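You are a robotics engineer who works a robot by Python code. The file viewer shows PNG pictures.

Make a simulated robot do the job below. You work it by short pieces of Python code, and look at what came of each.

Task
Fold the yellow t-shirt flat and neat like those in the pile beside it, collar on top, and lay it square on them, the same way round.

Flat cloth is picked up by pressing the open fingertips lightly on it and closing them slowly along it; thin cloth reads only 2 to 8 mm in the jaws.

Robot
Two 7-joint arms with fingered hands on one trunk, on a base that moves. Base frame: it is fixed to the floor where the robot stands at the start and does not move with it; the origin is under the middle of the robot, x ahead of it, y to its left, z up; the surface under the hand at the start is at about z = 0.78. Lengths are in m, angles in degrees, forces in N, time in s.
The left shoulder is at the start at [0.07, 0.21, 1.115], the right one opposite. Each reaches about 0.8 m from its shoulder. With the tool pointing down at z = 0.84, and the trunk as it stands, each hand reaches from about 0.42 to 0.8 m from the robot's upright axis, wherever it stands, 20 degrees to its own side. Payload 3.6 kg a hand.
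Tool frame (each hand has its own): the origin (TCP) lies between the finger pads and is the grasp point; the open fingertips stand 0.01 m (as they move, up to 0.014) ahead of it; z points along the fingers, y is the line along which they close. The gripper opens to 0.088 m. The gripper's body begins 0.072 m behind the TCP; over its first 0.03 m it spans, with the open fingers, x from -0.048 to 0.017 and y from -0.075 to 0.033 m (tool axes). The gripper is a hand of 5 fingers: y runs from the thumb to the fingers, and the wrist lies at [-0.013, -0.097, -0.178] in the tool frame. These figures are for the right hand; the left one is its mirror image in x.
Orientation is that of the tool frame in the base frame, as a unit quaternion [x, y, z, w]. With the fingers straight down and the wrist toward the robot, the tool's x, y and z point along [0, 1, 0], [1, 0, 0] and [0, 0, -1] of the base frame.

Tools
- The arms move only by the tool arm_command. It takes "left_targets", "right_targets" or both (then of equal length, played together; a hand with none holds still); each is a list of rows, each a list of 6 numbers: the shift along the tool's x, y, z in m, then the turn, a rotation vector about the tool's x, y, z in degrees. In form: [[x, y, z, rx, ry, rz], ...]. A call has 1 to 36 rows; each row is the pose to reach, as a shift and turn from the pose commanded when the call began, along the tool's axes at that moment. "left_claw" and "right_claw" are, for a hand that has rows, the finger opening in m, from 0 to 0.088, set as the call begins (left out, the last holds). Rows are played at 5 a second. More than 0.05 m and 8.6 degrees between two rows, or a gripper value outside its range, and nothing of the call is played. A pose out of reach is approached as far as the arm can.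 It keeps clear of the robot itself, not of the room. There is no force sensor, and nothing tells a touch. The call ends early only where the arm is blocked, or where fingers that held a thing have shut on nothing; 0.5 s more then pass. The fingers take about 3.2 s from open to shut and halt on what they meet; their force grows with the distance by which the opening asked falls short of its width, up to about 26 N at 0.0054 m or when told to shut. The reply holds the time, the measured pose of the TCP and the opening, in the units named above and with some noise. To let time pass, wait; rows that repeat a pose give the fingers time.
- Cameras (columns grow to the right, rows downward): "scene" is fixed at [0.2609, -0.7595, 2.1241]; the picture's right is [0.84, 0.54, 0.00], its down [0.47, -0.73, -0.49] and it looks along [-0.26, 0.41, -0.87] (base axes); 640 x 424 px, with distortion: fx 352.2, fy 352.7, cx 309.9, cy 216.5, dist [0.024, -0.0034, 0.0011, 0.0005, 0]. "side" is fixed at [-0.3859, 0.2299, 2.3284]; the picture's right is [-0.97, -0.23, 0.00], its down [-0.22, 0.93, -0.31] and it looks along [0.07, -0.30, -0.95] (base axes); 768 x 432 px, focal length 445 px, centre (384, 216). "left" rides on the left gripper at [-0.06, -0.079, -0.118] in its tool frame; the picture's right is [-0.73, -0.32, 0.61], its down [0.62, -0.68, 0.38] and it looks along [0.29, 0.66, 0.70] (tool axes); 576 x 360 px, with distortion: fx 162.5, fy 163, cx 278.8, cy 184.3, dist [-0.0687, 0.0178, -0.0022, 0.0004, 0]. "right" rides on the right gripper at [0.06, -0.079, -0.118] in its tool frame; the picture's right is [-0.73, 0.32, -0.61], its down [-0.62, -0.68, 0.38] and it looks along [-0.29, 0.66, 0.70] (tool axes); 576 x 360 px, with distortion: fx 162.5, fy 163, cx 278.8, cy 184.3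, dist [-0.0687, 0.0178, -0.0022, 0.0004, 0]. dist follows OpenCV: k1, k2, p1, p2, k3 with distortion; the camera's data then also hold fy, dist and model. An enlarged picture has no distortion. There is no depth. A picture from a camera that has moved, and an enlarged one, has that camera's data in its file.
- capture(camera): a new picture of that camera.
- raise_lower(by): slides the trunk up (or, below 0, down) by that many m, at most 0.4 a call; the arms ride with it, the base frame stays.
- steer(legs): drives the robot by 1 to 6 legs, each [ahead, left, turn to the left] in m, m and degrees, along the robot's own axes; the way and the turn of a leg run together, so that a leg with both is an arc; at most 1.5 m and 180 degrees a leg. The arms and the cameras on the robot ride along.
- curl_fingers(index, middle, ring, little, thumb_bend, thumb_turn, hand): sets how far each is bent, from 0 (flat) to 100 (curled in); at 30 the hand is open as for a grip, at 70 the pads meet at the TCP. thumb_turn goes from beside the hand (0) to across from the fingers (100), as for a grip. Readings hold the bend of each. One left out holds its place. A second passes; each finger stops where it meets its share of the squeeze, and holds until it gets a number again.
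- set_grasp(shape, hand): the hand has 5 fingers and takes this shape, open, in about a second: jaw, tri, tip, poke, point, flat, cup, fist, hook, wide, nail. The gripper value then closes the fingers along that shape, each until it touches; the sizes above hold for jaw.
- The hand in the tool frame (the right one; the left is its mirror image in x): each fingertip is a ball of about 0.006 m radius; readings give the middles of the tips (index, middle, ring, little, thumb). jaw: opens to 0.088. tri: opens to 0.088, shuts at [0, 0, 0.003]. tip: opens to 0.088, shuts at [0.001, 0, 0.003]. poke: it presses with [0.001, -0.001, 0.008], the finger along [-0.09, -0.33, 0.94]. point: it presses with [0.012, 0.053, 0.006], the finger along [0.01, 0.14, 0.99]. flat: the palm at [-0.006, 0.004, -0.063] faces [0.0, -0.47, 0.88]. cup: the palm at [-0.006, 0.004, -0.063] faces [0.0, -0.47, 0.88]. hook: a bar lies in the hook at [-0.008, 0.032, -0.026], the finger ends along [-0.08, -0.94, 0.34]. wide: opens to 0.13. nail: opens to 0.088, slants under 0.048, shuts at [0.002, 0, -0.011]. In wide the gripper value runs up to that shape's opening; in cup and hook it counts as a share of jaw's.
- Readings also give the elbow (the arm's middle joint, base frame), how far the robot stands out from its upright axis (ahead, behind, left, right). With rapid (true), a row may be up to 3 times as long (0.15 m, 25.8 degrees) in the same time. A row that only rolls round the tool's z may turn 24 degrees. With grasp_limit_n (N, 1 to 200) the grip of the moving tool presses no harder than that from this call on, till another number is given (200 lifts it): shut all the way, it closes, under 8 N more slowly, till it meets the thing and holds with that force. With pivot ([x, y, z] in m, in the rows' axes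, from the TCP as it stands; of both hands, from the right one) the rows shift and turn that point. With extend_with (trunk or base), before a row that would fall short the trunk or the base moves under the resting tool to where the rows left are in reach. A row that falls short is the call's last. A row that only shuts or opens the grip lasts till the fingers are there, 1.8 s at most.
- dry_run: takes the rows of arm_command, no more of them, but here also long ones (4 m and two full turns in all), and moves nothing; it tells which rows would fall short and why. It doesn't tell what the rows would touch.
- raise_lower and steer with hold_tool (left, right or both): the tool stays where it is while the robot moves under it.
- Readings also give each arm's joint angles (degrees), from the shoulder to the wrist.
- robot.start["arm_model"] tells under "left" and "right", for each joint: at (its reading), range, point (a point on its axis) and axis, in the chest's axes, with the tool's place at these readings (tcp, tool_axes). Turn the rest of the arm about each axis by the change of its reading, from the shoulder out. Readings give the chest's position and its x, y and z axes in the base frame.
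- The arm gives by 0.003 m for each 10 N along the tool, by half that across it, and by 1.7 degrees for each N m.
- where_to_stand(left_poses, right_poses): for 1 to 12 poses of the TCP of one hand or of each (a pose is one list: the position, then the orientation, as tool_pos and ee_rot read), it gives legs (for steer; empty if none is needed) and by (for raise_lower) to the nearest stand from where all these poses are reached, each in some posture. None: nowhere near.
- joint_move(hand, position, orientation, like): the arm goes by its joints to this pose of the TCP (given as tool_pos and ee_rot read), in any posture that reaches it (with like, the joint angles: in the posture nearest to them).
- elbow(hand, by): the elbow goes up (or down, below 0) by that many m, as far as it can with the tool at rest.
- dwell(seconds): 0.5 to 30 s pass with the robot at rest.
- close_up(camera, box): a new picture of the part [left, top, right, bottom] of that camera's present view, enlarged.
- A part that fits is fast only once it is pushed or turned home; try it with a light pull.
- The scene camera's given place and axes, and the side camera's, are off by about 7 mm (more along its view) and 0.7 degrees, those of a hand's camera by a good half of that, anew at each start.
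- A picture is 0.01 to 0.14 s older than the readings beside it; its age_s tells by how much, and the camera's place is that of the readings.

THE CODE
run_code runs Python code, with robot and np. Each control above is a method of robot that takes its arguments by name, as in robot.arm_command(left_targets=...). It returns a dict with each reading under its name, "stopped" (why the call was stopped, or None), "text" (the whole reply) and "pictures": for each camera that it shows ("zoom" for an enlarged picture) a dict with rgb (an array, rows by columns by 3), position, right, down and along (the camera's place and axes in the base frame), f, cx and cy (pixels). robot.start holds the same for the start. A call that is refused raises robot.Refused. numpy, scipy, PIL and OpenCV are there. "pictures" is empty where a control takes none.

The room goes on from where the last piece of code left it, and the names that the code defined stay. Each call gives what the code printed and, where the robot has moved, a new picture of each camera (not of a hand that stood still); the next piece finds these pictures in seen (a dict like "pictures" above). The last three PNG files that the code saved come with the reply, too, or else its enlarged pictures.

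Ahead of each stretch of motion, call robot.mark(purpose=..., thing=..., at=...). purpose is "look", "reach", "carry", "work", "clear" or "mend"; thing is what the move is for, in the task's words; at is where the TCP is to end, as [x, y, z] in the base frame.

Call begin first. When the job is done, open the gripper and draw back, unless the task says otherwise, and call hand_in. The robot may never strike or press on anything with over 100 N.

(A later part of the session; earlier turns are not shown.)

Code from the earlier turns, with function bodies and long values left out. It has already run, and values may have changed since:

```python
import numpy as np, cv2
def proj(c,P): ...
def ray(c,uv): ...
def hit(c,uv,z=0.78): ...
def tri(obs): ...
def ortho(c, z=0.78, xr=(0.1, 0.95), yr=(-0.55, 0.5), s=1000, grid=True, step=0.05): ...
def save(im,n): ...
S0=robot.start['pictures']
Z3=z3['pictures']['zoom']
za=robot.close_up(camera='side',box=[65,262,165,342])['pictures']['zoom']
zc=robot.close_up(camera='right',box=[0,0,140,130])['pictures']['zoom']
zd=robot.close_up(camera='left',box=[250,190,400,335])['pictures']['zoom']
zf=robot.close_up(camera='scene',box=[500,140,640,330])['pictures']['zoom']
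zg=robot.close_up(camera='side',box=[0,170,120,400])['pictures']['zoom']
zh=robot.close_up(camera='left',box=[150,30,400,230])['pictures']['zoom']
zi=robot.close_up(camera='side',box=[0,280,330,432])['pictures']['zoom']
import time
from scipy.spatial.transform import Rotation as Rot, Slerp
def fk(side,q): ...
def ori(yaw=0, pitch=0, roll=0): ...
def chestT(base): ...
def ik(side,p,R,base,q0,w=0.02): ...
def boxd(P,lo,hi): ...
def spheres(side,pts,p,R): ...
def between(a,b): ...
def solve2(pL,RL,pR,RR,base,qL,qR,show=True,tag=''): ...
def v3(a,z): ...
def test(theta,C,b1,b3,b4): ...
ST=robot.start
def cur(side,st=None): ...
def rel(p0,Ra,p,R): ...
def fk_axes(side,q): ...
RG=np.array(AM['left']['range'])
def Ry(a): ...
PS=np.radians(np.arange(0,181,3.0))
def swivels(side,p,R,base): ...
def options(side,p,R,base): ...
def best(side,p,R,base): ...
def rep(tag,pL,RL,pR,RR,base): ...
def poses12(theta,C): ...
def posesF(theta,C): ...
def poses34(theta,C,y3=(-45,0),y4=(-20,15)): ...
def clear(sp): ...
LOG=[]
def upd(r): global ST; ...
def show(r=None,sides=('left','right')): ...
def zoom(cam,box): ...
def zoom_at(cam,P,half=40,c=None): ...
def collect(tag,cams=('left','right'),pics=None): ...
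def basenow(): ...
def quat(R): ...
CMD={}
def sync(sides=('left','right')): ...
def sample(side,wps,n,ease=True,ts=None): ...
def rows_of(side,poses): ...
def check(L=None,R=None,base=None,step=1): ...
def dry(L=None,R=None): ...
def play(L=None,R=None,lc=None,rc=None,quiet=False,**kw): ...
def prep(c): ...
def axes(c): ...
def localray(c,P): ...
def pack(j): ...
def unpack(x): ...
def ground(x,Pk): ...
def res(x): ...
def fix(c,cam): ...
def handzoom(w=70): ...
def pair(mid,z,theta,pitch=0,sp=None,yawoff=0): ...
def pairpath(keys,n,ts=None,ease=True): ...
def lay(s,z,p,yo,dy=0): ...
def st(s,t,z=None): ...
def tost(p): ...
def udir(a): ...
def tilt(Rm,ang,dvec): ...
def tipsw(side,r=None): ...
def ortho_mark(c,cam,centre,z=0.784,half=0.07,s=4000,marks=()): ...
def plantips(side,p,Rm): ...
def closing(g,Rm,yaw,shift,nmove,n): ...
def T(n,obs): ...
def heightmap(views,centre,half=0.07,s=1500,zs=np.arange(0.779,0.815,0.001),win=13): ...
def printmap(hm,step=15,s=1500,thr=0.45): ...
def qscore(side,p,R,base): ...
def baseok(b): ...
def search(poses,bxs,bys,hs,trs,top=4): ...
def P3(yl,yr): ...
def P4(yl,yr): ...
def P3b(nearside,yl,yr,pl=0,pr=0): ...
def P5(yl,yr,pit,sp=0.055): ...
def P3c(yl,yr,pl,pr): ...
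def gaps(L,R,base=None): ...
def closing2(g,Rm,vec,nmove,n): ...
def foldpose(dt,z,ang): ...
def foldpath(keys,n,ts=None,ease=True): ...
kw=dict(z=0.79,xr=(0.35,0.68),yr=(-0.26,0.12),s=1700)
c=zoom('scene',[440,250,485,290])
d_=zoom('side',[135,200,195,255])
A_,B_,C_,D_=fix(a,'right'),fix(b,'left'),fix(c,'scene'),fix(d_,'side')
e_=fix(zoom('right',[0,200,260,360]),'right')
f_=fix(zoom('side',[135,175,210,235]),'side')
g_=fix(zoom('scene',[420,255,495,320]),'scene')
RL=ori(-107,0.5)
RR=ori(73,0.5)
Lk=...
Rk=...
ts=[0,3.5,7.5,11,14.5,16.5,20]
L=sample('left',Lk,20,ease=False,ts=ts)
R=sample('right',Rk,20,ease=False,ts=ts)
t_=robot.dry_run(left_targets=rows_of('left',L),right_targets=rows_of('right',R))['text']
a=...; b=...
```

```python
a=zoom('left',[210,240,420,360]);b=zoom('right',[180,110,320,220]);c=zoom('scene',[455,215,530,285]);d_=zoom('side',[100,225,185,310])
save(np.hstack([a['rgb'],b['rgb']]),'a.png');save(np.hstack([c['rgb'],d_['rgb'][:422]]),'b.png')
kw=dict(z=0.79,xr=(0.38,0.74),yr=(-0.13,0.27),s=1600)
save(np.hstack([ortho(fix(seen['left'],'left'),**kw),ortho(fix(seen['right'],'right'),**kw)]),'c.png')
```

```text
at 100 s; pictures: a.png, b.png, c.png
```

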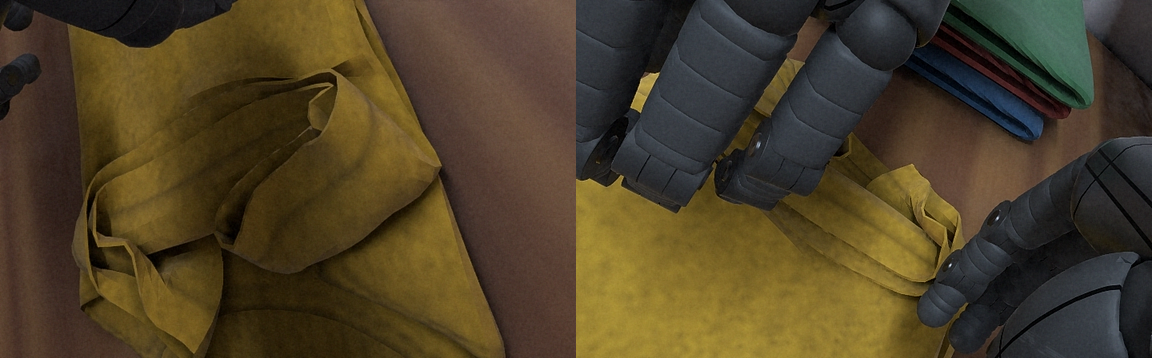

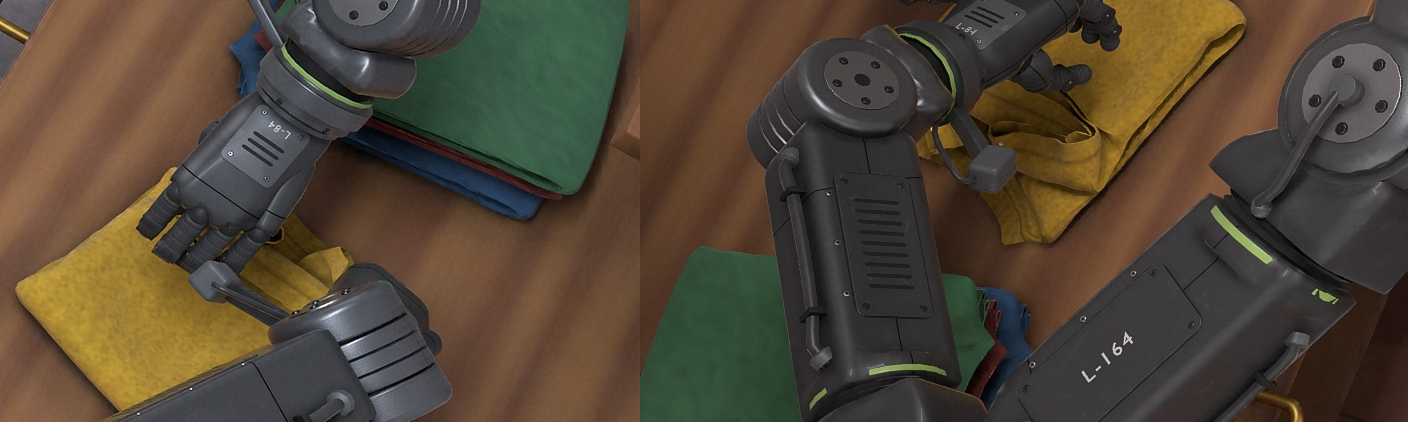

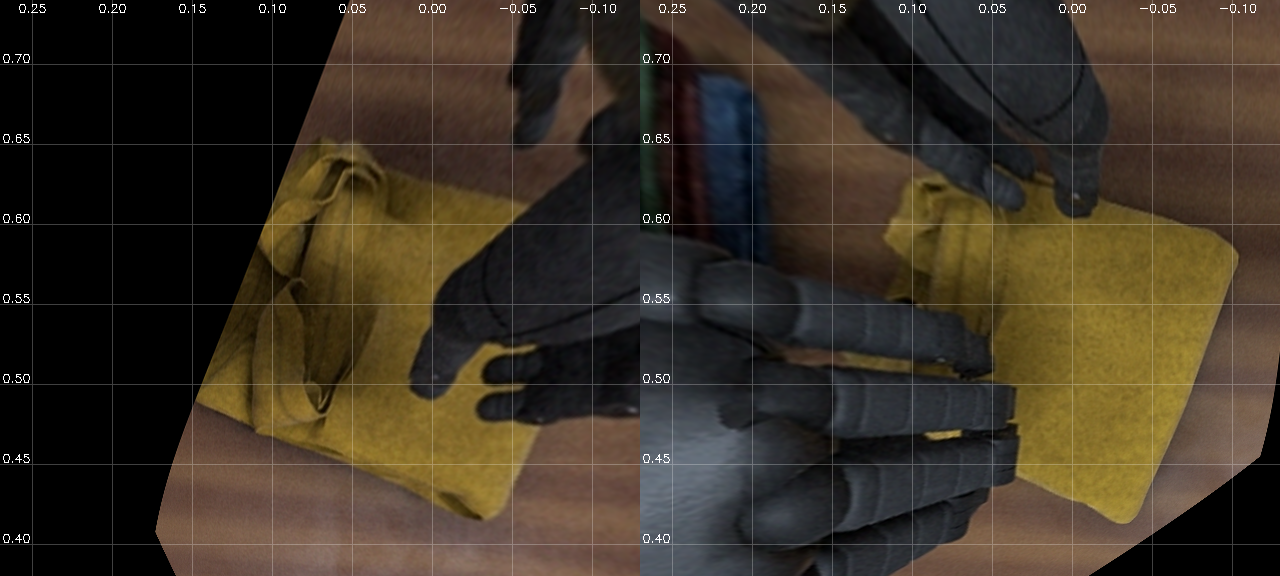

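```python
Z3f,zaf,zdf,zff,zgf,zhf,zcf=fix(Z3,'scene'),fix(za,'side'),fix(zd,'left'),fix(zf,'scene'),fix(zg,'side'),fix(zh,'left'),fix(zc,'right')
print('shelf top corner',tri([(zff,(428,217)),(zgf,(127,86)),(zhf,(360,153))]))
print('shelf bottom corner',tri([(zff,(421,222)),(zhf,(372,174))]))
print('shelf front far-left',hit(zff,(504,46),1.097))
print('green neck R',tri([(Z3f,(163,195)),(zaf,(501,165)),(zdf,(338,266))]))
print('green neck L',tri([(Z3f,(194,105)),(zaf,(449,329)),(zdf,(246,322))]))
print('green far R',tri([(Z3f,(424,328)),(zaf,(187,63)),(zdf,(234,47))]))
print('table left edge',hit(zff,(270,80),0.78),hit(zff,(345,121),0.78),hit(fix(zi,'side'),(130,218),0.78),hit(fix(zi,'side'),(25,185),0.78))
hm=heightmap([Z3f,zaf,zdf],(0.58,0.28),half=0.12,zs=np.arange(0.80,0.85,0.001))
sc_=fix(zoom('scene',[470,185,560,260]),'scene');sd_=fix(zoom('side',[55,265,155,345]),'side')
kw2=dict(z=0.835,xr=(0.43,0.73),yr=(0.14,0.46),s=1400,step=0.02)
save(np.hstack([ortho(Z3f,**kw2),ortho(zaf,**kw2),ortho(sd_,**kw2)]),'c.png')
save(ortho(zff,z=0.78,xr=(0.3,0.75),yr=(0.3,0.6),s=1400,step=0.05),'b.png')
```

```text
shelf top corner (array([0.616 , 0.0592, 1.0953]), [0.00437614396791805, 0.0073439821097414665, 0.003532466984146917])
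shelf bottom corner (array([0.6187, 0.0591, 1.0798]), [0.0010901916950341194, 0.0010901916950337644])
shelf front far-left [0.6372 0.4384 1.097 ]
green neck R (array([0.4744, 0.2189, 0.8301]), [0.0014727992380889755, 0.0005355563984939111, 0.0013900381304158599])
green neck L (array([0.4666, 0.3194, 0.8288]), [0.0010725827988379629, 0.0004555920766768519, 0.0006522837362049994])
green far R (array([0.6875, 0.2061, 0.8383]), [0.0038905029471931175, 0.001347174870513132, 0.003029746429931853])
table left edge [0.3681 0.4532 0.78  ] [0.5305 0.4388 0.78  ] [0.7037 0.4309 0.78  ] [0.8735 0.4242 0.78  ]
at 100 s; pictures: c.png, b.png
```

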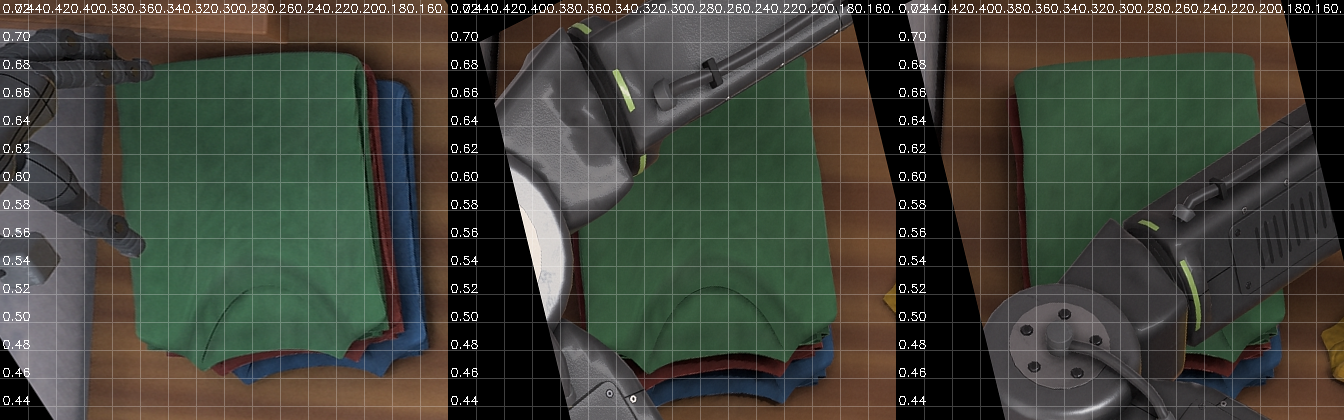

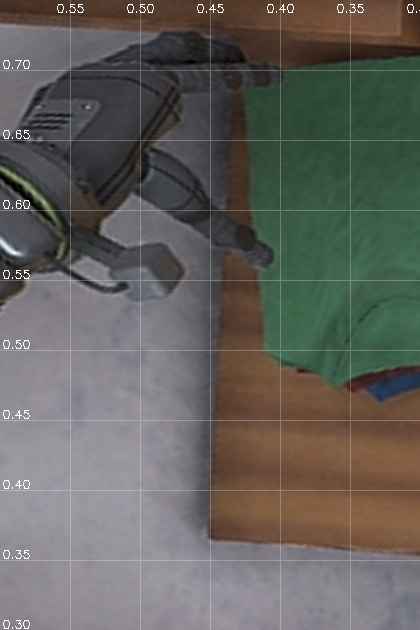

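```python
F4=np.array([0.499,-0.071]);th4=68.3;d4=udir(th4);n4=udir(th4-90)
def Ppick(yl,yr,pit,sl=0.052,sr=0.058,rl=0,rr=0):
    return [(v3(F4+0.012*d4-sl*n4,0.797),ori(yl,pit,rl),v3(F4+0.012*d4+sr*n4,0.797),ori(yr,pit,rr)),
            (v3(F4+0.05*d4-sl*n4,1.03),ori(yl-5,10,rl),v3(F4+0.05*d4+sr*n4,1.03),ori(yr-5,10,rr))]
G=(np.arange(-0.06,0.19,0.03),np.arange(-0.5,-0.1,0.04),np.arange(10,61,10),(0.0,0.1))
for cfg in ((50,95,14),(38,85,14),(25,75,14)):
    print(cfg);bb=search(Ppick(*cfg),*G,top=5)
    for i,p in enumerate(Ppick(*cfg)): rep(str(i),*p,bb)
```

```text
(50, 95, 14)
  24.3 [ 0.  -0.5 50.   0. ]
  20.6 [ 0.   -0.46 50.    0.  ]
  19.7 [ 0.   -0.46 50.    0.1 ]
  18.5 [-0.03 -0.46 50.    0.  ]
  18.4 [ 0.   -0.46 40.    0.  ]
0        L ps108 of 0-147 [  84    1 -115   67   36  -56   97] jm24 tab 0.071 (worst 0.071) | R ps90 of 0-141 [ 71  34 -88  58 113 -29 -41] jm51 tab 0.071 (worst 0.013) | gap 0.036
1        L ps120 of 57-159 [ 112    3 -114   63   78  -54   65] jm26 shelf 0.132 (worst 0.132) | R ps108 of 21-135 [ 106   27 -111   52  127  -45  -25] jm36 shelf 0.073 (worst 0.073) | gap 0.030
(38, 85, 14)
  30.9 [ 0.  -0.5 50.   0. ]
  27.8 [ 0.   -0.46 50.    0.  ]
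  25.7 [ 0.   -0.46 40.    0.  ]
  25.6 [ 0.   -0.42 40.    0.1 ]
  24.7 [ 0.   -0.46 50.    0.1 ]
0        L ps96 of 0-147 [  78    8 -104   70   29  -49   81] jm31 tab 0.071 (worst 0.071) | R ps90 of 0-141 [ 71  36 -88  66  86 -24  -9] jm57 tab 0.071 (worst 0.006) | gap 0.040
1        L ps111 of 36-156 [ 108    8 -107   64   78  -50   49] jm31 shelf 0.130 (worst 0.130) | R ps105 of 21-141 [ 106   29 -107   60  108  -42   -2] jm39 shelf 0.075 (worst 0.075) | gap 0.035
(25, 75, 14)
  35.2 [ 0.   -0.42 40.    0.1 ]
  34.8 [ 0.   -0.46 40.    0.  ]
  34.0 [ 0.  -0.5 50.   0. ]
  33.5 [ 0.   -0.46 50.    0.  ]
  33.0 [-0.03 -0.42 40.    0.  ]
0        L ps99 of 0-138 [  69   16 -111   77   11  -45   95] jm36 tab 0.071 (worst 0.071) | R ps90 of 0-135 [ 61  28 -92  62  62 -14  13] jm51 tab 0.071 (worst 0.071) | gap 0.047
1        L ps108 of 36-147 [ 101   24 -110   90   56  -46   66] jm35 shelf 0.127 (worst 0.127) | R ps99 of 3-144 [  93   30 -101   75   77  -37   25] jm44 shelf 0.078 (worst 0.078) | gap 0.043
at 100 s; pictures: none, as the robot has not moved
```

```python
def baseof(r):
    c=r['chest position'];h=np.degrees(np.arctan2(r['chest axes'][0][1],r['chest axes'][0][0])); return (c[0]-0.003,c[1],h,c[2]-1.115)
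def swiv_of(side,r):
    s=swivels(side,*cur(side,r),baseof(r))
    if s is None: return np.nan
    e=np.linalg.norm(s[1]-np.array(r[side+'_elbow']),axis=1); return np.degrees(PS[e.argmin()])
def track(side,poses,bases,q,wts=np.ones(7)):
    out=[];q=np.array(q,float)
    for (p,Rm),bb in zip(poses,bases):
        s=swivels(side,p,Rm,bb)
        if s is None: out.append(None); continue
        Q,E,W,S=s; f=np.linspace(0,len(PS)-1,601); Qi=np.stack([np.interp(f,np.arange(len(PS)),np.unwrap(Q[:,j],period=360)) for j in range(7)],1); Qi=(Qi+180)%360-180
        Ei=np.stack([np.interp(f,np.arange(len(PS)),E[:,j]) for j in range(3)],1)
        jm=np.minimum(Qi-RG[:,0],RG[:,1]-Qi).min(1); cost=(((Qi-q)*wts)**2).sum(1)+1e4*np.maximum(-jm,0)
        i=cost.argmin(); q=Qi[i]; pts=np.zeros((7,3));pts[1]=S;pts[3]=Ei[i];pts[5]=W
        sp=spheres(side,pts,p,Rm); out.append(dict(ps=f[i]*3,q=q,E=Ei[i],W=W,jm=jm[i],sp=sp,c=clear(sp)))
    return out
for side in ('left','right'):
    row=[]
    for r0,r1 in zip(LOG[1:-1],LOG[2:]):
        (p0,Ra),(p1,Rb)=cur(side,r0),cur(side,r1)
        if np.linalg.norm(p1-p0)<0.04: continue
        u=np.linspace(0,1,16)[1:];Rs=Slerp([0,1],Rot.from_matrix([Ra,Rb]))(u).as_matrix();ba,bb=np.array(baseof(r0)),np.array(baseof(r1))
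        o=track(side,[(p0+(p1-p0)*t,Rm) for t,Rm in zip(u,Rs)],[ba+(bb-ba)*t for t in u],r0[side+'_joint angles'])
        row.append('%.0f>%.0f(%.0f)'%(swiv_of(side,r0),swiv_of(side,r1),o[-1]['ps'] if o[-1] else np.nan))
    print(side,' '.join(row))
```

```text
left 114>111(115) 111>114(114) 114>105(104) 105>105(104) 105>105(105) 105>108(107) 108>108(108) 108>117(124) 117>111(111) 111>105(105) 102>96(96) 96>93(97) 93>84(89) 84>87(88) 87>84(82) 84>99(109) 102>99(101) 99>96(95) 96>99(99) 99>96(95) 96>99(98) 99>96(96)
right 102>102(100) 102>102(102) 102>102(101) 102>99(100) 99>99(100) 99>99(100) 99>99(99) 99>72(72) 72>63(65) 63>90(2) 93>129(128) 123>105(126) 105>108(107) 108>108(108) 108>84(107) 81>81(82) 81>75(75) 75>78(75) 78>78(74) 78>81(79) 81>78(80)
at 100 s; pictures: none, as the robot has not moved
```

```python
def interp(keys,n=10):
    # keys: list of (poseL,poseR,base)
    PL=[];PR=[];B=[];idx=[]
    for k,(a,b_) in enumerate(zip(keys[:-1],keys[1:])):
        u=np.linspace(0,1,n+1)[1:]
        for j,out in ((0,PL),(1,PR)):
            Rs=Slerp([0,1],Rot.from_matrix([a[j][1],b_[j][1]]))(u).as_matrix()
            out+= [(np.array(a[j][0])+(np.array(b_[j][0])-np.array(a[j][0]))*t,Rm) for t,Rm in zip(u,Rs)]
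        B+=[np.array(a[2])+(np.array(b_[2])-np.array(a[2]))*t for t in u]; idx+=[k]*n
    return PL,PR,B,np.array(idx)
def simulate(keys,qL,qR,names=None,n=8,verbose=True):
    PL,PR,B,idx=interp(keys,n); oL=track('left',PL,B,qL);oR=track('right',PR,B,qR); worst=9;rows=[]
    for k in range(len(keys)-1):
        ii=np.where(idx==k)[0]
        if any(oL[i] is None or oR[i] is None for i in ii):
            worst=-1
            if verbose: print(names[k] if names else k,'OUT OF REACH',any(oL[i] is None for i in ii),any(oR[i] is None for i in ii))
            continue
        s_=''
        for o in (oL,oR):
            c={kk:min(o[i]['c'][kk] for i in ii) for kk in ('wall','shelf','lid','rail')}; kk=min(c,key=c.get); jm=min(o[i]['jm'] for i in ii)
            s_+=' | ps%.0f q%s jm%.0f %s %.0f'%(o[ii[-1]]['ps'],np.round(o[ii[-1]]['q']).astype(int),jm,kk,c[kk]*1000); worst=min(worst,c[kk],0.015+jm/500)
        g=min(between(oL[i]['sp'],oR[i]['sp']) for i in ii); worst=min(worst,g+0.008)
        if verbose: print((names[k] if names else str(k)).ljust(7),s_,'| gap %.0f'%(g*1000))
    return worst,oL,oR
SLh,SRh=0.052,0.058
def hold(mid,z,ax,yl,yr,pit,rl=0,rr=0,pr=None):
    n_=udir(ax-90);mid=np.array(mid,float)
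    return (v3(mid-SLh*n_,z),ori(ax+yl,pit,rl)),(v3(mid+SRh*n_,z),ori(ax+yr,pit if pr is None else pr,rr))
e5=udir(4.7);Fp=np.array([0.686,0.290])
def plan(b1,b2,yl,yr,pit,rl=0,midp=(0.43,0.03),axm=35):
    b_=basenow();pk=F4+0.012*d4
    K=[(CMD['left'],CMD['right'],b_)]
    K.append((*hold(pk-0.02*d4,0.875,th4,-50,20,5),b_));K.append((*hold(pk-0.02*d4,0.875,th4,-50,20,5),b1))
    K.append((*hold(pk,0.797,th4,-16,27,14),b1));K.append((*hold(pk+0.05*d4,1.0,th4-5,-16,27,10),b1))
    K.append((*hold(midp,1.06,axm,-12,32,10),b1));K.append((*hold(midp,1.06,axm,-12,32,10),b2))
    K.append((*hold(Fp-0.215*e5,1.06,4.7,yl,yr,pit,rl),b2));K.append((*hold(Fp-0.10*e5,0.98,4.7,yl,yr,pit,rl),b2));K.append((*hold(Fp-0.02*e5,0.86,4.7,yl,yr,pit,rl),b2))
    K.append((*hold(Fp+0.01*e5,0.86,4.7,yl,yr,pit,rl),b2));K.append((*hold(Fp-0.1*e5,0.93,4.7,yl,yr,pit,rl),b2))
    return K
NM=['pre','steer1','pick','lift','turn','steer2','top','mid','end','sweep','away']
w,oL,oR=simulate(plan((0,-0.46,45,0),(0.10,-0.16,30,0),-7,36,15),ST['left_joint angles'],ST['right_joint angles'],NM)
```

```text
pre      | ps132 q[ 122   23 -139  142   55  -81  151] jm-3 rail -7 | ps73 q[ 73   9 -78  73  99 -61 -42] jm17 shelf 130 | gap 37
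steer1   | ps151 q[ 118   -1 -147   86   65  -17   90] jm0 shelf 192 | ps80 q[ 74  37 -78  76  83 -48  -8] jm23 lid 105 | gap 61
pick     | ps142 q[ 101   -7 -142   77   51  -52  124] jm3 shelf 213 | ps74 q[ 62  32 -70  62  97 -38 -39] jm35 lid 57 | gap 32
lift     | ps137 q[ 119    3 -130   73   82  -48   81] jm6 shelf 123 | ps74 q[ 86  26 -72  56  93 -57 -20] jm24 shelf 67 | gap 27
turn     | ps120 q[ 122   28 -123   81   96  -38   34] jm17 shelf 130 | ps84 q[ 96  23 -80  82  65 -66  41] jm15 shelf 69 | gap 24
steer2   | ps133 q[ 148   31 -116  143   78  -65  108] jm1 wall 149 | ps86 q[ 98  50 -73 141  73 -74  58] jm3 lid 105 | gap 29
top      | ps103 q[ 133   63 -127  106  102  -36    7] jm2 wall 55 | ps105 q[109   2 -93  95  57 -81  87] jm0 shelf 103 | gap 28
mid      | ps113 q[ 112   43 -123   83  108  -24    0] jm20 shelf 21 | ps103 q[  99    7 -100   83   49  -64   79] jm2 shelf 8 | gap 34
end      | ps105 q[  86   26 -106   50  118  -23  -24] jm25 rail 12 | ps103 q[  86    4 -107   60   43  -46   75] jm19 shelf 18 | gap 34
sweep    | ps98 q[ 81  16 -97  30 124 -31 -37] jm28 wall 25 | ps103 q[  85    2 -106   51   48  -40   67] jm25 shelf 12 | gap 34
away     | ps115 q[ 107   43 -124   82  104  -18    2] jm23 rail 8 | ps103 q[  95    7 -103   82   44  -62   83] jm19 shelf 9 | gap 34
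at 100 s; pictures: none, as the robot has not moved
```

```python
def clear(sp):
    P=sp[:,:3];r=sp[:,3]
    wall=(0.455-0.058*(P[:,0]-0.37))-P[:,1]-r
    Pq=P.copy();Pq[:,0]-=0.057*np.maximum(P[:,1]-0.058,0)
    shelf=boxd(Pq,[0.615,0.056,1.078],[1.0,0.6,1.12])-r
    lid=boxd(P,[0.69,-0.8,0.8],[0.78,-0.485,1.09])-r
    box=boxd(P,[0.475,-0.8,0.7],[0.7,-0.472,0.87])-r
    rail=boxd(P,[-0.5,0.385,0.75],[0.335,0.5,1.065])-r
    tab=boxd(P,[0.32,-0.45,0.6],[0.95,0.45,0.78])-r
    return dict(wall=wall.min(),shelf=shelf.min(),lid=min(lid.min(),box.min()),rail=rail.min(),tab=tab.min())
def plan2(v):
    bx,by,h,tr,fx,fy,ax,yl,yr,pt,pe,rl,rr,psl,psr=v
    b2=(bx,by,h,tr);Fk=np.array([fx,fy]);dk=udir(ax);pk=Fk+0.012*dk
    K=[(*hold(pk,0.797,ax,yl-6,yr-4,14),b2),(*hold(pk+[-0.01,0.03],1.0,ax-3,yl-4,yr-2,pt),b2),
       (*hold(Fp-0.212*e5,1.06,4.7,yl,yr,pt,rl,rr),b2),(*hold(Fp-0.10*e5,0.985,4.7,yl,yr,(pt+pe)/2,rl,rr),b2),(*hold(Fp-0.02*e5,0.862,4.7,yl,yr,pe,rl,rr),b2),
       (*hold(Fp+0.012*e5,0.858,4.7,yl,yr,pe,rl,rr),b2),(*hold(Fp-0.1*e5,0.92,4.7,yl,yr,pe,rl,rr),b2)]
    q=[]
    for side,j,ps in (('left',0,psl),('right',1,psr)):
        s=swivels(side,*K[0][j],b2)
        if s is None: return None
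        q.append(s[0][int(ps/3)])
    return K,q
NM2=['lift','top','mid','end','sweep','away']
lo=np.array([0.04,-0.2,10,-0.06,0.46,-0.2,5,-15,22,5,10,-12,-12,60,60]);hi=np.array([0.19,0.0,50,0.12,0.60,0.0,45,8,45,30,24,12,12,130,130])
def score(v):
    if not baseok(v[:4]): return -0.5
    r_=plan2(v)
    if r_ is None: return -1
    w=simulate(r_[0],*r_[1],n=3,verbose=False)[0]
    return w-0.0002*(abs(v[11])+abs(v[12]))-0.0003*(v[10]-10)-0.02*abs(v[3])
rng=np.random.default_rng(0);mu=np.array([0.10,-0.16,30,0,0.53,-0.07,20,-7,36,15,16,0,0,100,100.]);sd=(hi-lo)/4
t=time.time()
for it in range(12):
    X=np.clip(mu+sd*rng.standard_normal((70,len(mu))),lo,hi);X[0]=mu;S_=np.array([score(x) for x in X]);el=X[np.argsort(-S_)[:10]]
    mu=el.mean(0);sd=0.6*el.std(0)+0.4*sd*0.8
    if time.time()-t>100: break
vb=X[S_.argmax()];print(it,S_.max(),np.round(vb,3),time.time()-t)
K,q=plan2(vb);simulate(K,*q,NM2);
```

```text
11 0.013270076375261498 [  0.113  -0.176  25.424   0.002   0.529  -0.044  29.478  -1.245  33.27
  23.713  14.863   1.885  -0.032 118.452 105.889] 16.4889817237854
lift     | ps129 q[ 128   20 -122  138   44  -79  125] jm0 shelf 99 | ps100 q[ 110   59 -110  141   35  -49   76] jm3 lid 82 | gap 21
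top      | ps98 q[ 152   76 -146  117   80  -31   25] jm0 rail 62 | ps111 q[111  -8 -96  92  49 -80  95] jm1 shelf 63 | gap 22
mid      | ps121 q[ 125   50 -141   94   79  -14   35] jm1 shelf 39 | ps107 q[ 101   -4 -103   76   47  -63   85] jm2 shelf 15 | gap 18
end      | ps120 q[  96   35 -125   64  101  -13    8] jm7 rail 31 | ps105 q[  86   -9 -108   48   48  -44   72] jm14 shelf 21 | gap 15
sweep    | ps111 q[  88   30 -113   50  109  -19   -7] jm23 rail 33 | ps102 q[  83  -14 -107   32   54  -38   60] jm9 shelf 21 | gap 15
away     | ps117 q[ 112   51 -131   91   74  -18   34] jm16 rail 22 | ps106 q[  94   -5 -106   72   46  -61   84] jm12 shelf 18 | gap 15
at 100 s; pictures: none, as the robot has not moved
```

```python
def hold2(mid,z,ax,yl,yr,pl,pr,sl,sr,rl=0,rr=0):
    n_=udir(ax-90);mid=np.array(mid,float)
    return (v3(mid-sl*n_,z),ori(ax+yl,pl,rl)),(v3(mid+sr*n_,z),ori(ax+yr,pr,rr))
def plan3(v):
    bx,by,h,tr,fx,fy,ax,yl,yr,ptl,ptr,pm,pe,rl,rr,psl,psr,sl,sr=v
    b2=(bx,by,h,tr);Fk=np.array([fx,fy]);dk=udir(ax);pk=Fk+0.012*dk
    K=[(*hold2(pk,0.797,ax,yl-8,yr-4,14,14,sl,sr),b2),(*hold2(pk+[0.0,0.0],0.95,ax,yl-4,yr-2,14,14,sl,sr),b2),(*hold2((0.50,0.09),1.05,(ax+4.7)/2,yl-2,yr,ptl,ptr,sl,sr),b2),
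       (*hold2(Fp-0.212*e5,1.06,4.7,yl,yr,ptl,ptr,sl,sr,rl,rr),b2),(*hold2(Fp-0.10*e5,0.985,4.7,yl,yr,pm,pm,sl,sr,rl,rr),b2),(*hold2(Fp-0.02*e5,0.862,4.7,yl,yr,pe,pe,sl,sr,rl,rr),b2),
       (*hold2(Fp+0.008*e5,0.858,4.7,yl,yr,pe,pe,sl,sr,rl,rr),b2),(*hold2(Fp-0.08*e5,0.90,4.7,yl,yr,pm,pm,sl,sr,rl,rr),b2)]
    q=[]
    for side,j,ps in (('left',0,psl),('right',1,psr)):
        s=swivels(side,*K[0][j],b2)
        if s is None: return None
        q.append(s[0][int(ps/3)])
    return K,q
NM3=['lift','across','top','mid','end','sweep','away']
def bestjm(side,p,Rm,b_):
    s=swivels(side,p,Rm,b_)
    if s is None: return -20
    Q=s[0];return min(np.minimum(Q-RG[:,0],RG[:,1]-Q).min(1)[20:50].max(),(0.6-np.linalg.norm(s[2]-s[3]))*700)
def score3(v,detail=False):
    if not baseok(v[:4]): return -0.5
    r_=plan3(v)
    if r_ is None: return -1
    K,q=r_;PL,PR,B,idx=interp(K,3); oL=track('left',PL,B,q[0]);oR=track('right',PR,B,q[1])
    if any(o is None for o in oL+oR): return -0.4
    c=min(min(o['c'][k] for k in ('wall','shelf','lid','rail')) for o in oL+oR); g=min(between(a['sp'],b_['sp']) for a,b_ in zip(oL,oR))
    jm=min(o['jm'] for o in oL+oR); bj=min(min(bestjm('left',*k[0],k[2]),bestjm('right',*k[1],k[2])) for k in K)
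    if detail: print('clear',c,'gap',g,'jm',jm,'bestjm',bj)
    return min(c,g+0.006,bj/330)+min(jm,0)/100-0.0002*(abs(v[13])+abs(v[14]))-0.0005*(v[12]-10)-0.02*abs(v[3])
lo=np.array([0.04,-0.22,10,-0.08,0.46,-0.22,5,-12,22,0,0,5,10,-12,-12,70,70,0.04,0.04]);hi=np.array([0.19,0.0,50,0.15,0.66,0.0,50,10,45,30,30,35,26,12,12,130,130,0.065,0.065])
res_=[]
for seed in range(3):
    rng=np.random.default_rng(seed);mu=np.array([0.11,-0.17,28,0,0.56,-0.07,28,-3,35,15,15,22,16,0,0,100,100,0.055,0.06]);sd=(hi-lo)/4
    for it in range(20):
        X=np.clip(mu+sd*rng.standard_normal((70,len(mu))),lo,hi);X[0]=mu;S_=np.array([score3(x) for x in X]);el=X[np.argsort(-S_)[:10]]
        mu=el.mean(0);sd=0.5*el.std(0)+0.5*sd*0.95
    vb=X[S_.argmax()];res_.append((S_.max(),vb));print(S_.max(),np.round(vb,3));score3(vb,True)
vb=max(res_,key=lambda a:a[0])[1];K,q=plan3(vb);simulate(K,*q,NM3);
```

```text
0.021469961079910282 [  0.13   -0.22   31.174  -0.      0.629  -0.109  31.207   1.063  41.011
  19.088  20.989  34.681  17.526   3.127  -5.793 101.722  90.503   0.05
   0.063]
clear 0.02702355551781606 gap 0.021817608512775907 jm 0.0017587112914014824 bestjm 10.146101954988495
0.016167934747159957 [  0.13   -0.209  31.582   0.      0.603  -0.083  33.734   1.512  40.283
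   4.466   9.022  21.121  13.248  -0.067  -9.833 110.472  89.027   0.051
   0.059]
clear 0.019777710148057723 gap 0.015068198787639452 jm 0.012827371539472665 bestjm 7.095699432221547
0.013945542412156807 [  0.119  -0.185  28.696  -0.003   0.551  -0.026  49.727  -0.857  32.653
  14.39   13.76   17.344  11.847   0.367  -6.814 123.357 102.677   0.056
   0.062]
clear 0.01636058609422228 gap 0.012164689970172352 jm 0.011940818616807292 bestjm 5.838232777898838
lift     | ps113 q[ 106    0 -107  102   51  -81  108] jm0 shelf 95 | ps82 q[ 58  75 -57 121  79 -45   6] jm23 lid 72 | gap 35
across   | ps104 q[ 123   55 -111  134   53  -61   79] jm1 shelf 46 | ps80 q[ 87  33 -73 130  45 -81  68] jm0 lid 41 | gap 36
top      | ps94 q[ 123   71 -114  107   87  -39   14] jm12 rail 73 | ps108 q[109  -8 -95  86  51 -81  85] jm0 shelf 67 | gap 25
mid      | ps97 q[  93   58 -101   93   45  -15   46] jm31 rail 29 | ps111 q[ 100   -1 -109   83   25  -67   97] jm2 shelf 27 | gap 26
end      | ps108 q[  87   31 -109   55  101  -17   -5] jm23 rail 27 | ps107 q[  86   -7 -111   49   44  -45   73] jm16 shelf 30 | gap 22
sweep    | ps100 q[ 82  24 -99  40 109 -22 -20] jm38 wall 53 | ps106 q[  84  -10 -110   38   48  -39   64] jm13 shelf 27 | gap 22
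away     | ps86 q[ 67  52 -78  83  40 -13  36] jm35 rail 28 | ps107 q[  89   -2 -112   75   15  -63  100] jm15 shelf 31 | gap 23
at 100 s; pictures: none, as the robot has not moved
```

```python
B2=(0.13,-0.218,31,0.0);FK=np.array([0.628,-0.108]);AXK=31;dk=udir(AXK);sl,sr=0.05,0.062
prs0=F4+0.072*d4;prs1=FK+0.072*dk;b_=basenow()
Lp=(np.array([0.50,0.135,0.885]),ori(-15,5))
K=[(CMD['left'],CMD['right'],b_),(Lp,(v3(prs0,0.85),ori(73)),b_),(Lp,(v3(prs0,0.85),ori(73)),B2),(Lp,(v3(prs0,0.798),ori(73)),B2),
   ((np.array([0.54,0.05,0.875]),ori(10,8)),(v3(prs1,0.798),ori(73-37.3)),B2),((np.array([0.545,0.04,0.87]),ori(12,8)),(v3(prs1,0.84),ori(40)),B2),
   (*hold2(FK+0.005*dk,0.84,AXK,-7,37,14,14,sl,sr),B2),(*hold2(FK+0.012*dk,0.797,AXK,-7,37,14,14,sl,sr),B2)]
v=vb.copy();v[:7]=[*B2,*FK,AXK];K3,_=plan3(v)
w,oL,oR=simulate(K+K3[1:],ST['left_joint angles'],ST['right_joint angles'],['pre','steer','press','slide','up','prepick','pick']+NM3)
# base outline
kwb=dict(xr=(-0.35,0.45),yr=(-0.55,0.2),s=700,step=0.1)
save(np.hstack([ortho(fix(seen['scene'],'scene'),z=0.12,**kwb),ortho(fix(seen['side'],'side'),z=0.12,**kwb)]),'c.png')
print(ST['stands out'])
```

```text
pre      | ps62 q[-21  57  25 135  52 -72  22] jm9 rail -25 | ps80 q[ 76  -4 -89  73  81 -51  -7] jm16 shelf 126 | gap 33
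steer    | ps44 q[ 34  35 -30 116  54 -80   1] jm1 rail -7 | ps83 q[ 73  38 -88 120  48 -62  47] jm19 lid 72 | gap 89
press    | ps44 q[ 34  35 -30 116  54 -80   1] jm1 rail 94 | ps83 q[ 67  37 -91 116  41 -57  47] jm20 lid 73 | gap 91
slide    | ps63 q[ 55  32 -67 120  28 -81  55] jm0 rail 83 | ps85 q[ 67  46 -85 104  38 -62  64] jm19 lid 51 | gap 86
up       | ps68 q[ 60  30 -74 119  27 -81  62] jm0 rail 82 | ps85 q[ 71  48 -84 107  45 -63  58] jm18 lid 44 | gap 83
prepick  | ps100 q[  86    2 -110  101   31  -81  107] jm-0 rail 86 | ps97 q[ 69  74 -91 118  57 -25  22] jm22 lid 41 | gap 37
pick     | ps100 q[  82    1 -113   95   26  -77  108] jm0 shelf 159 | ps99 q[ 65  70 -93 113  50 -20  25] jm26 lid 75 | gap 37
lift     | ps113 q[ 106    1 -108  103   51  -81  108] jm0 shelf 94 | ps90 q[ 84  77 -86 121  81 -38   8] jm23 lid 73 | gap 35
across   | ps104 q[ 123   55 -111  134   53  -62   79] jm1 shelf 46 | ps86 q[ 93  34 -79 130  46 -77  72] jm4 lid 36 | gap 36
top      | ps94 q[ 123   72 -115  107   87  -39   15] jm12 rail 72 | ps108 q[109  -8 -95  86  51 -81  85] jm0 shelf 67 | gap 25
mid      | ps97 q[  93   59 -101   93   44  -15   47] jm31 rail 28 | ps111 q[ 100   -1 -109   83   25  -67   97] jm2 shelf 27 | gap 26
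end      | ps108 q[  87   32 -110   55  100  -17   -3] jm25 rail 27 | ps108 q[  87   -7 -111   50   44  -45   73] jm16 shelf 30 | gap 22
sweep    | ps100 q[  82   24 -100   41  108  -22  -18] jm38 wall 53 | ps107 q[  84  -10 -111   39   48  -39   65] jm13 shelf 26 | gap 22
away     | ps86 q[ 67  52 -78  84  39 -13  37] jm36 rail 26 | ps107 q[  89   -2 -112   76   14  -63  101] jm16 shelf 30 | gap 23
[0.56, 0.27, 0.57, 0.27]
at 100 s; pictures: c.png
```

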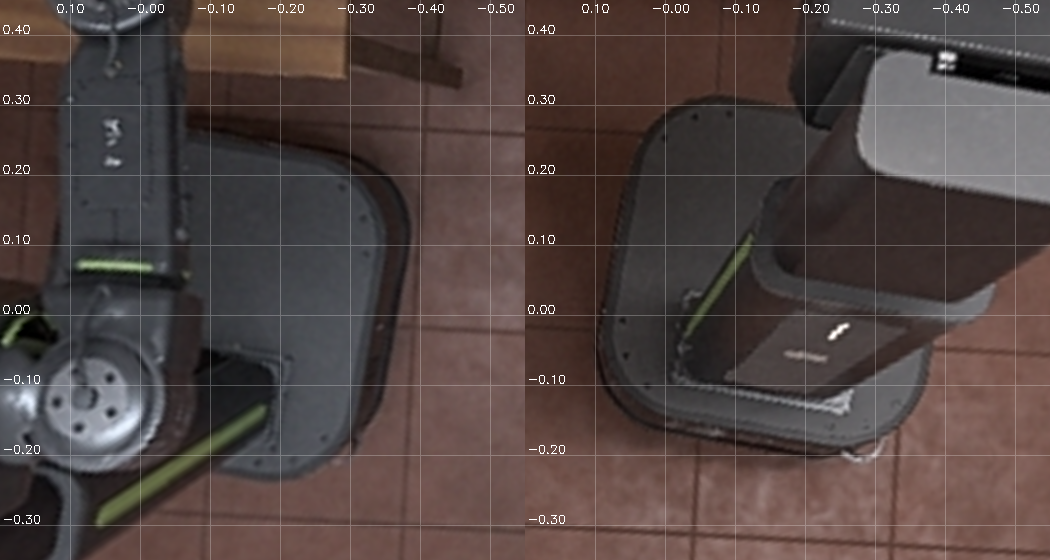

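```python
for y0 in (-40,-22,0):
    y1=y0-37.3
    K=[(CMD['left'],CMD['right'],b_),((v3(prs0,0.85),ori(y0)),(np.array([0.585,-0.19,0.875]),ori(70,3)),b_),((v3(prs0,0.798),ori(y0)),(np.array([0.59,-0.21,0.875]),ori(70,5)),b_),
     ((v3(prs1,0.798),ori(y1)),(np.array([0.60,-0.23,0.875]),ori(68,8)),b_),((v3(prs1+[-0.01,0],0.83),ori(y1,4)),(np.array([0.60,-0.23,0.875]),ori(68,8)),b_),
     ((np.array([0.60,-0.07,0.855]),ori(10,12)),(np.array([0.62,-0.20,0.86]),ori(68,14)),b_),((np.array([0.60,-0.07,0.855]),ori(10,12)),(np.array([0.62,-0.20,0.86]),ori(68,14)),B2),
     (*hold2(FK+0.005*dk,0.83,AXK,-7,37,14,14,sl,sr),B2)]
    print(y0);w,oL,oR=simulate(K,ST['left_joint angles'],ST['right_joint angles'],['pre','press','slide','up','pre2','steer','prepick'])
    print(np.round([o['E'] for o in oL[:8]],3).tolist())
```

```text
-40
pre      | ps95 q[ 80  72 -97 125  57 -46  35] jm19 rail 0 | ps79 q[ 76  21 -81  79  94 -55 -29] jm19 shelf 141 | gap 39
press    | ps98 q[ 72  69 -98 121  48 -41  38] jm19 rail 8 | ps79 q[ 75  24 -80  79  97 -54 -33] jm26 lid 139 | gap 140
slide    | ps87 q[ 73  34 -84  56 111 -55 -57] jm26 rail 21 | ps76 q[ 73  26 -77  78  98 -53 -36] jm27 lid 129 | gap 132
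up       | ps87 q[ 74  39 -84  64 113 -53 -55] jm26 shelf 19 | ps76 q[ 73  26 -77  78  98 -53 -36] jm28 lid 129 | gap 123
pre2     | ps105 q[  93   40 -114  116   33  -81  110] jm0 shelf 23 | ps72 q[ 69  21 -74  71 100 -49 -43] jm28 lid 109 | gap 83
steer    | ps103 q[  90    7 -110  106   32  -69   97] jm1 shelf 125 | ps98 q[ 54  85 -76 131  56 -26  22] jm13 lid 100 | gap 83
prepick  | ps100 q[  85    2 -110  100   29  -81  107] jm0 shelf 153 | ps93 q[ 55  73 -76 117  58 -27  18] jm15 lid 79 | gap 37
[[0.296, 0.325, 1.099], [0.294, 0.326, 1.099], [0.294, 0.326, 1.1], [0.294, 0.326, 1.1], [0.297, 0.324, 1.099], [0.3, 0.322, 1.097], [0.306, 0.319, 1.094], [0.313, 0.314, 1.091]]
-22
pre      | ps94 q[ 78  69 -95 129  44 -59  61] jm15 rail -2 | ps79 q[ 76  21 -81  79  94 -55 -29] jm19 shelf 141 | gap 39
press    | ps96 q[ 71  67 -98 125  34 -54  66] jm15 rail 13 | ps79 q[ 75  24 -80  79  97 -54 -33] jm26 lid 139 | gap 144
slide    | ps92 q[ 75  39 -90  68  99 -42 -28] jm24 rail 26 | ps76 q[ 73  26 -77  78  98 -53 -36] jm27 lid 129 | gap 135
up       | ps92 q[ 77  44 -90  77  99 -40 -24] jm39 shelf 24 | ps76 q[ 73  26 -77  78  98 -53 -36] jm28 lid 129 | gap 126
pre2     | ps105 q[  93   40 -114  116   33  -81  110] jm0 shelf 28 | ps72 q[ 69  21 -74  71 100 -49 -43] jm28 lid 109 | gap 83
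steer    | ps103 q[  90    7 -110  106   32  -69   97] jm1 shelf 125 | ps98 q[ 54  85 -76 131  56 -26  22] jm13 lid 100 | gap 83
prepick  | ps100 q[  85    2 -110  100   29  -81  107] jm0 shelf 153 | ps93 q[ 55  73 -76 117  58 -27  18] jm15 lid 79 | gap 37
[[0.293, 0.326, 1.1], [0.29, 0.328, 1.101], [0.288, 0.329, 1.101], [0.289, 0.329, 1.1], [0.293, 0.326, 1.098], [0.3, 0.322, 1.094], [0.31, 0.315, 1.089], [0.323, 0.306, 1.084]]
0
pre      | ps91 q[ 75  63 -92 131  37 -78  85] jm3 rail -5 | ps79 q[ 76  21 -81  79  94 -55 -29] jm19 shelf 141 | gap 39
press    | ps93 q[ 70  61 -97 127  29 -73  89] jm4 rail 32 | ps79 q[ 75  24 -80  79  97 -54 -33] jm26 lid 139 | gap 145
slide    | ps96 q[ 78  41 -96  79  72 -38  19] jm13 rail 45 | ps76 q[ 73  26 -77  78  98 -53 -36] jm27 lid 129 | gap 113
up       | ps94 q[ 79  46 -95  87  67 -38  25] jm43 shelf 36 | ps76 q[ 73  26 -77  78  98 -53 -36] jm28 lid 129 | gap 113
pre2     | ps105 q[  93   40 -114  116   33  -81  110] jm0 shelf 47 | ps72 q[ 69  21 -74  71 100 -49 -43] jm28 lid 109 | gap 83
steer    | ps103 q[  90    7 -110  106   32  -69   97] jm1 shelf 125 | ps98 q[ 54  85 -76 131  56 -26  22] jm13 lid 100 | gap 83
prepick  | ps100 q[  85    2 -110  100   29  -81  107] jm0 shelf 153 | ps93 q[ 55  73 -76 117  58 -27  18] jm15 lid 79 | gap 37
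[[0.29, 0.328, 1.1], [0.284, 0.331, 1.101], [0.282, 0.332, 1.1], [0.286, 0.33, 1.098], [0.294, 0.325, 1.093], [0.308, 0.317, 1.086], [0.325, 0.303, 1.079], [0.345, 0.286, 1.071]]
at 100 s; pictures: none, as the robot has not moved
```

```python
def crop(c,box,k=6):
    im=c['rgb'][box[1]:box[3],box[0]:box[2]]; return cv2.resize(im,None,fx=k,fy=k,interpolation=cv2.INTER_CUBIC)
VA=robot.start['pictures']
a=zoom('scene',[430,110,510,170]);b=zoom('side',[90,310,210,400]);
save(np.hstack([a['rgb'],b['rgb'][:422]]),'a.png')
save(np.hstack([zff['rgb'][:422],zi['rgb'][:422]]),'b.png')
save(crop(S0['scene'],[410,105,510,170]),'c.png')
```

```text
at 100 s; pictures: a.png, b.png, c.png
```

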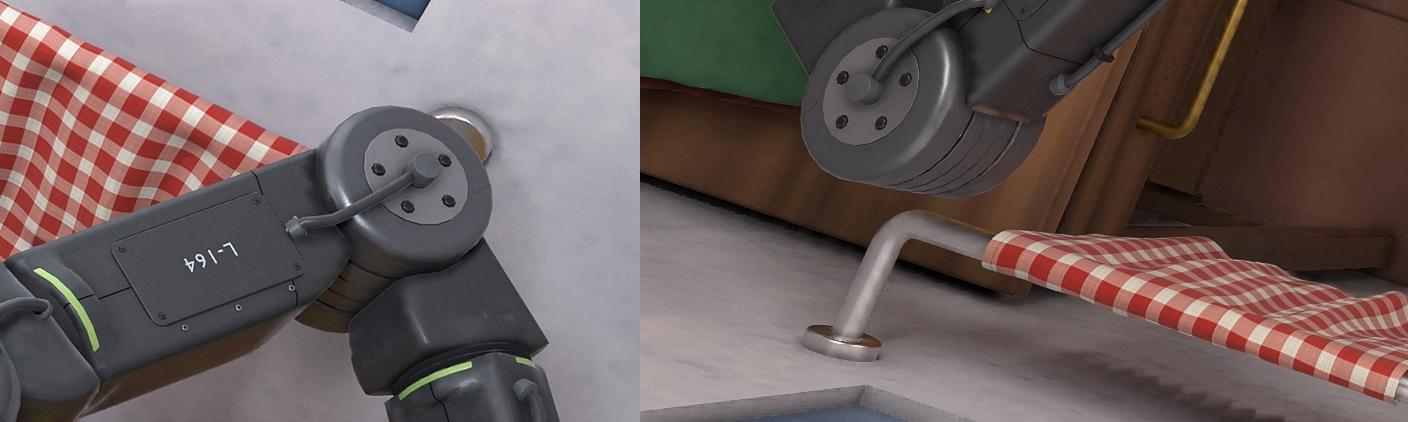

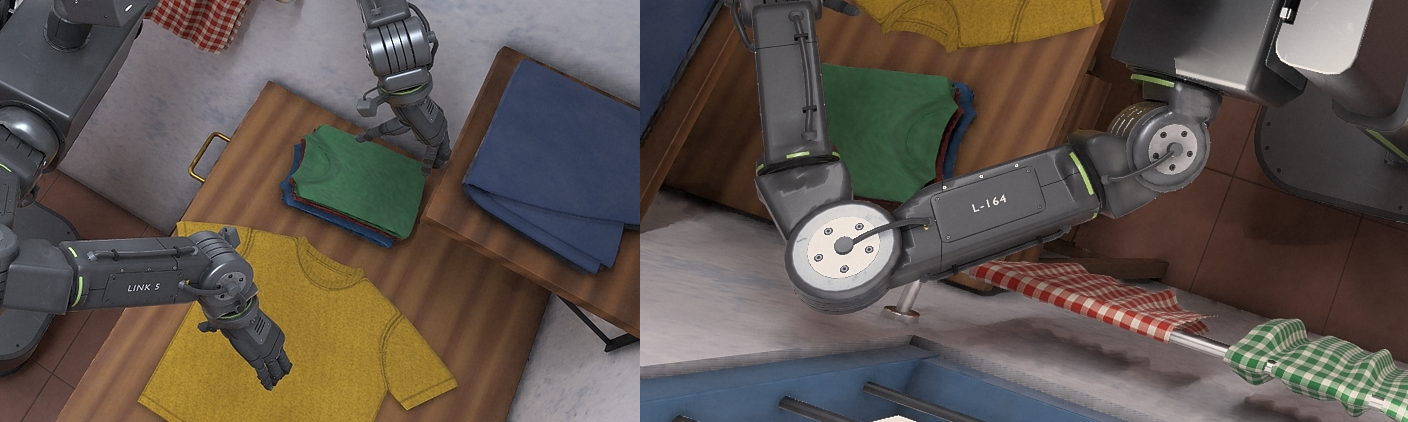

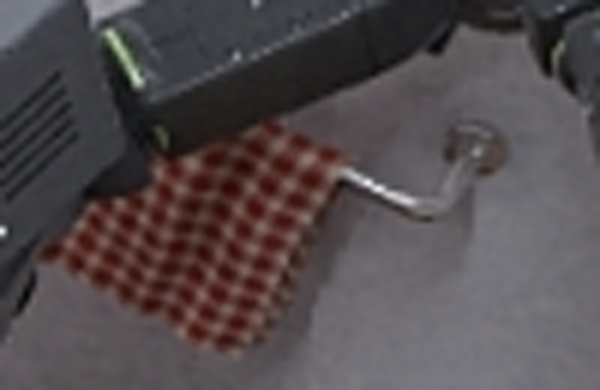

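```python
S0s=fix(S0['scene'],'scene');Bf=fix(b,'side');Af=fix(a,'scene')
cp=lambda u,v:(410+(u+.5)/6-.5,105+(v+.5)/6-.5)
print('bend',tri([(S0s,cp(428,210)),(Bf,(905-640,222))]))
print('towel end',tri([(S0s,cp(342,170)),(Bf,(988-640,248))]))
print('mount',tri([(Af,(462,137)),(Bf,(842-640,345))]))
print('window corner',tri([(Af,(413,31)),(Bf,(866-640,386))]))
```

```text
bend (array([0.3086, 0.3896, 1.053 ]), [0.0007179894774387794, 0.0007179894774388062])
towel end (array([0.2515, 0.3895, 1.058 ]), [0.0022217732830551507, 0.0022217732830550263])
mount (array([0.3194, 0.4604, 1.0514]), [0.002864382697558364, 0.002864382697558364])
window corner (array([0.2687, 0.4664, 1.1016]), [0.0008638577167758874, 0.0008638577167756939])
at 100 s; pictures: none, as the robot has not moved
```

```python
def predict(L=None,R=None,step=2):
    b_=basenow();oo={}
    for side,P in (('left',L),('right',R)):
        if not P: continue
        o=track(side,P,[b_]*len(P),ST[side+'_joint angles']);oo[side]=o
        def f(a):
            if a is None: return 'X'
            c={k:a['c'][k] for k in ('wall','shelf','lid','rail')};k=min(c,key=c.get);return f"{a['ps']:.0f}/j{a['jm']:.0f}/{k[0]}{c[k]*1000:.0f}"
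        print(side,' '.join(f(a) for a in o[step-1::step]))
    if len(oo)==2: print('gap',[round(between(a['sp'],b2['sp'])*1000) for a,b2 in zip(oo['left'],oo['right']) if a and b2][step-1::step])
    return oo
y0=-18
L=sample('left',[(np.array([0.50,-0.02,0.872]),ori(-88)),(np.array([0.525,-0.025,0.868]),ori(-52)),(v3(prs0,0.84),ori(y0,0.5))],16,ts=[0,0.3,0.62,1])
R=sample('right',[(np.array([0.595,-0.13,0.88]),ori(72,2)),(np.array([0.60,-0.22,0.875]),ori(69,6))],16,ts=[0,0.4,1])
predict(L,R,1);dry(L,R)
```

```text
left 95/j24/r6 95/j26/r9 95/j27/r13 94/j28/r17 94/j29/r20 95/j28/r20 95/j27/r20 95/j25/r19 95/j23/r18 94/j20/r17 94/j19/r16 94/j17/r15 94/j16/r15 94/j15/r15 94/j15/r15 94/j15/r15
right 78/j17/s134 78/j20/s143 78/j23/s152 78/j26/l157 77/j25/l153 77/j24/l150 77/j24/l148 76/j24/l147 76/j24/l147 76/j24/l148 76/j24/l144 76/j24/l141 76/j25/l138 76/j25/l136 76/j25/l134 76/j26/l132
gap [37, 39, 41, 45, 51, 60, 69, 80, 93, 107, 122, 137, 150, 162, 171, 178]
DRY: every row is in reach
at 100 s; pictures: scene, side
```

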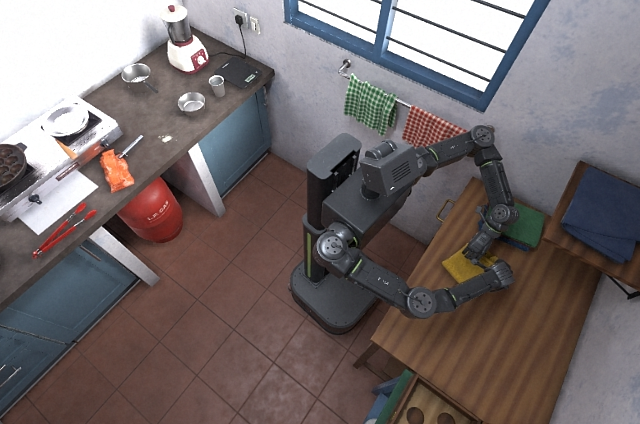

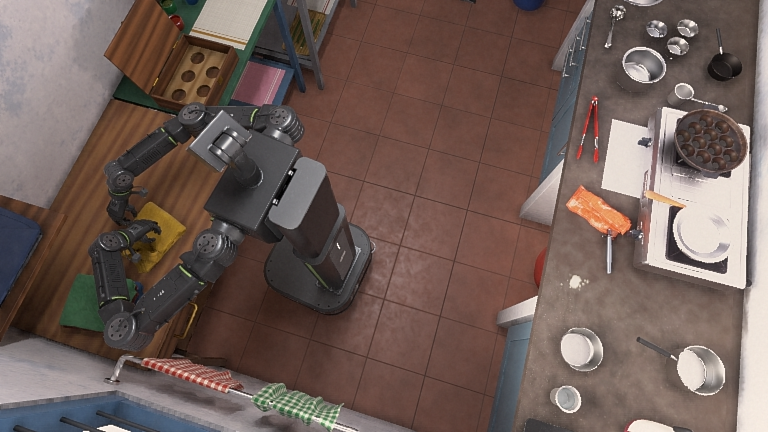

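```python
robot.mark(purpose='reach',thing='folded yellow t-shirt (to turn it toward the pile\'s heading)',at=[float(prs0[0]),float(prs0[1]),0.798])
play(L,R,lc=0.06,rc=0.036)
a=zoom('scene',[430,220,530,310]);b=zoom('side',[105,190,205,290]);c=zoom('right',[100,80,330,290]);d_=zoom('left',[160,150,420,360])
save(np.hstack([a['rgb'],b['rgb'][:422]]),'a.png');save(np.hstack([c['rgb'],d_['rgb']]),'b.png')
```

```text
Traceback (most recent call last):
  File "code76", line 3, in <module>
    play(L,R,lc=0.06,rc=0.036)
    ~~~~^^^^^^^^^^^^^^^^^^^^^^
  File "code21", line 39, in play
    r=upd(robot.arm_command(**kw))
          ~~~~~~~~~~~~~~~~~^^^^^^
Refused: row 8 steps farther than a row can; nothing moved
at 100 s; pictures: scene, side
```

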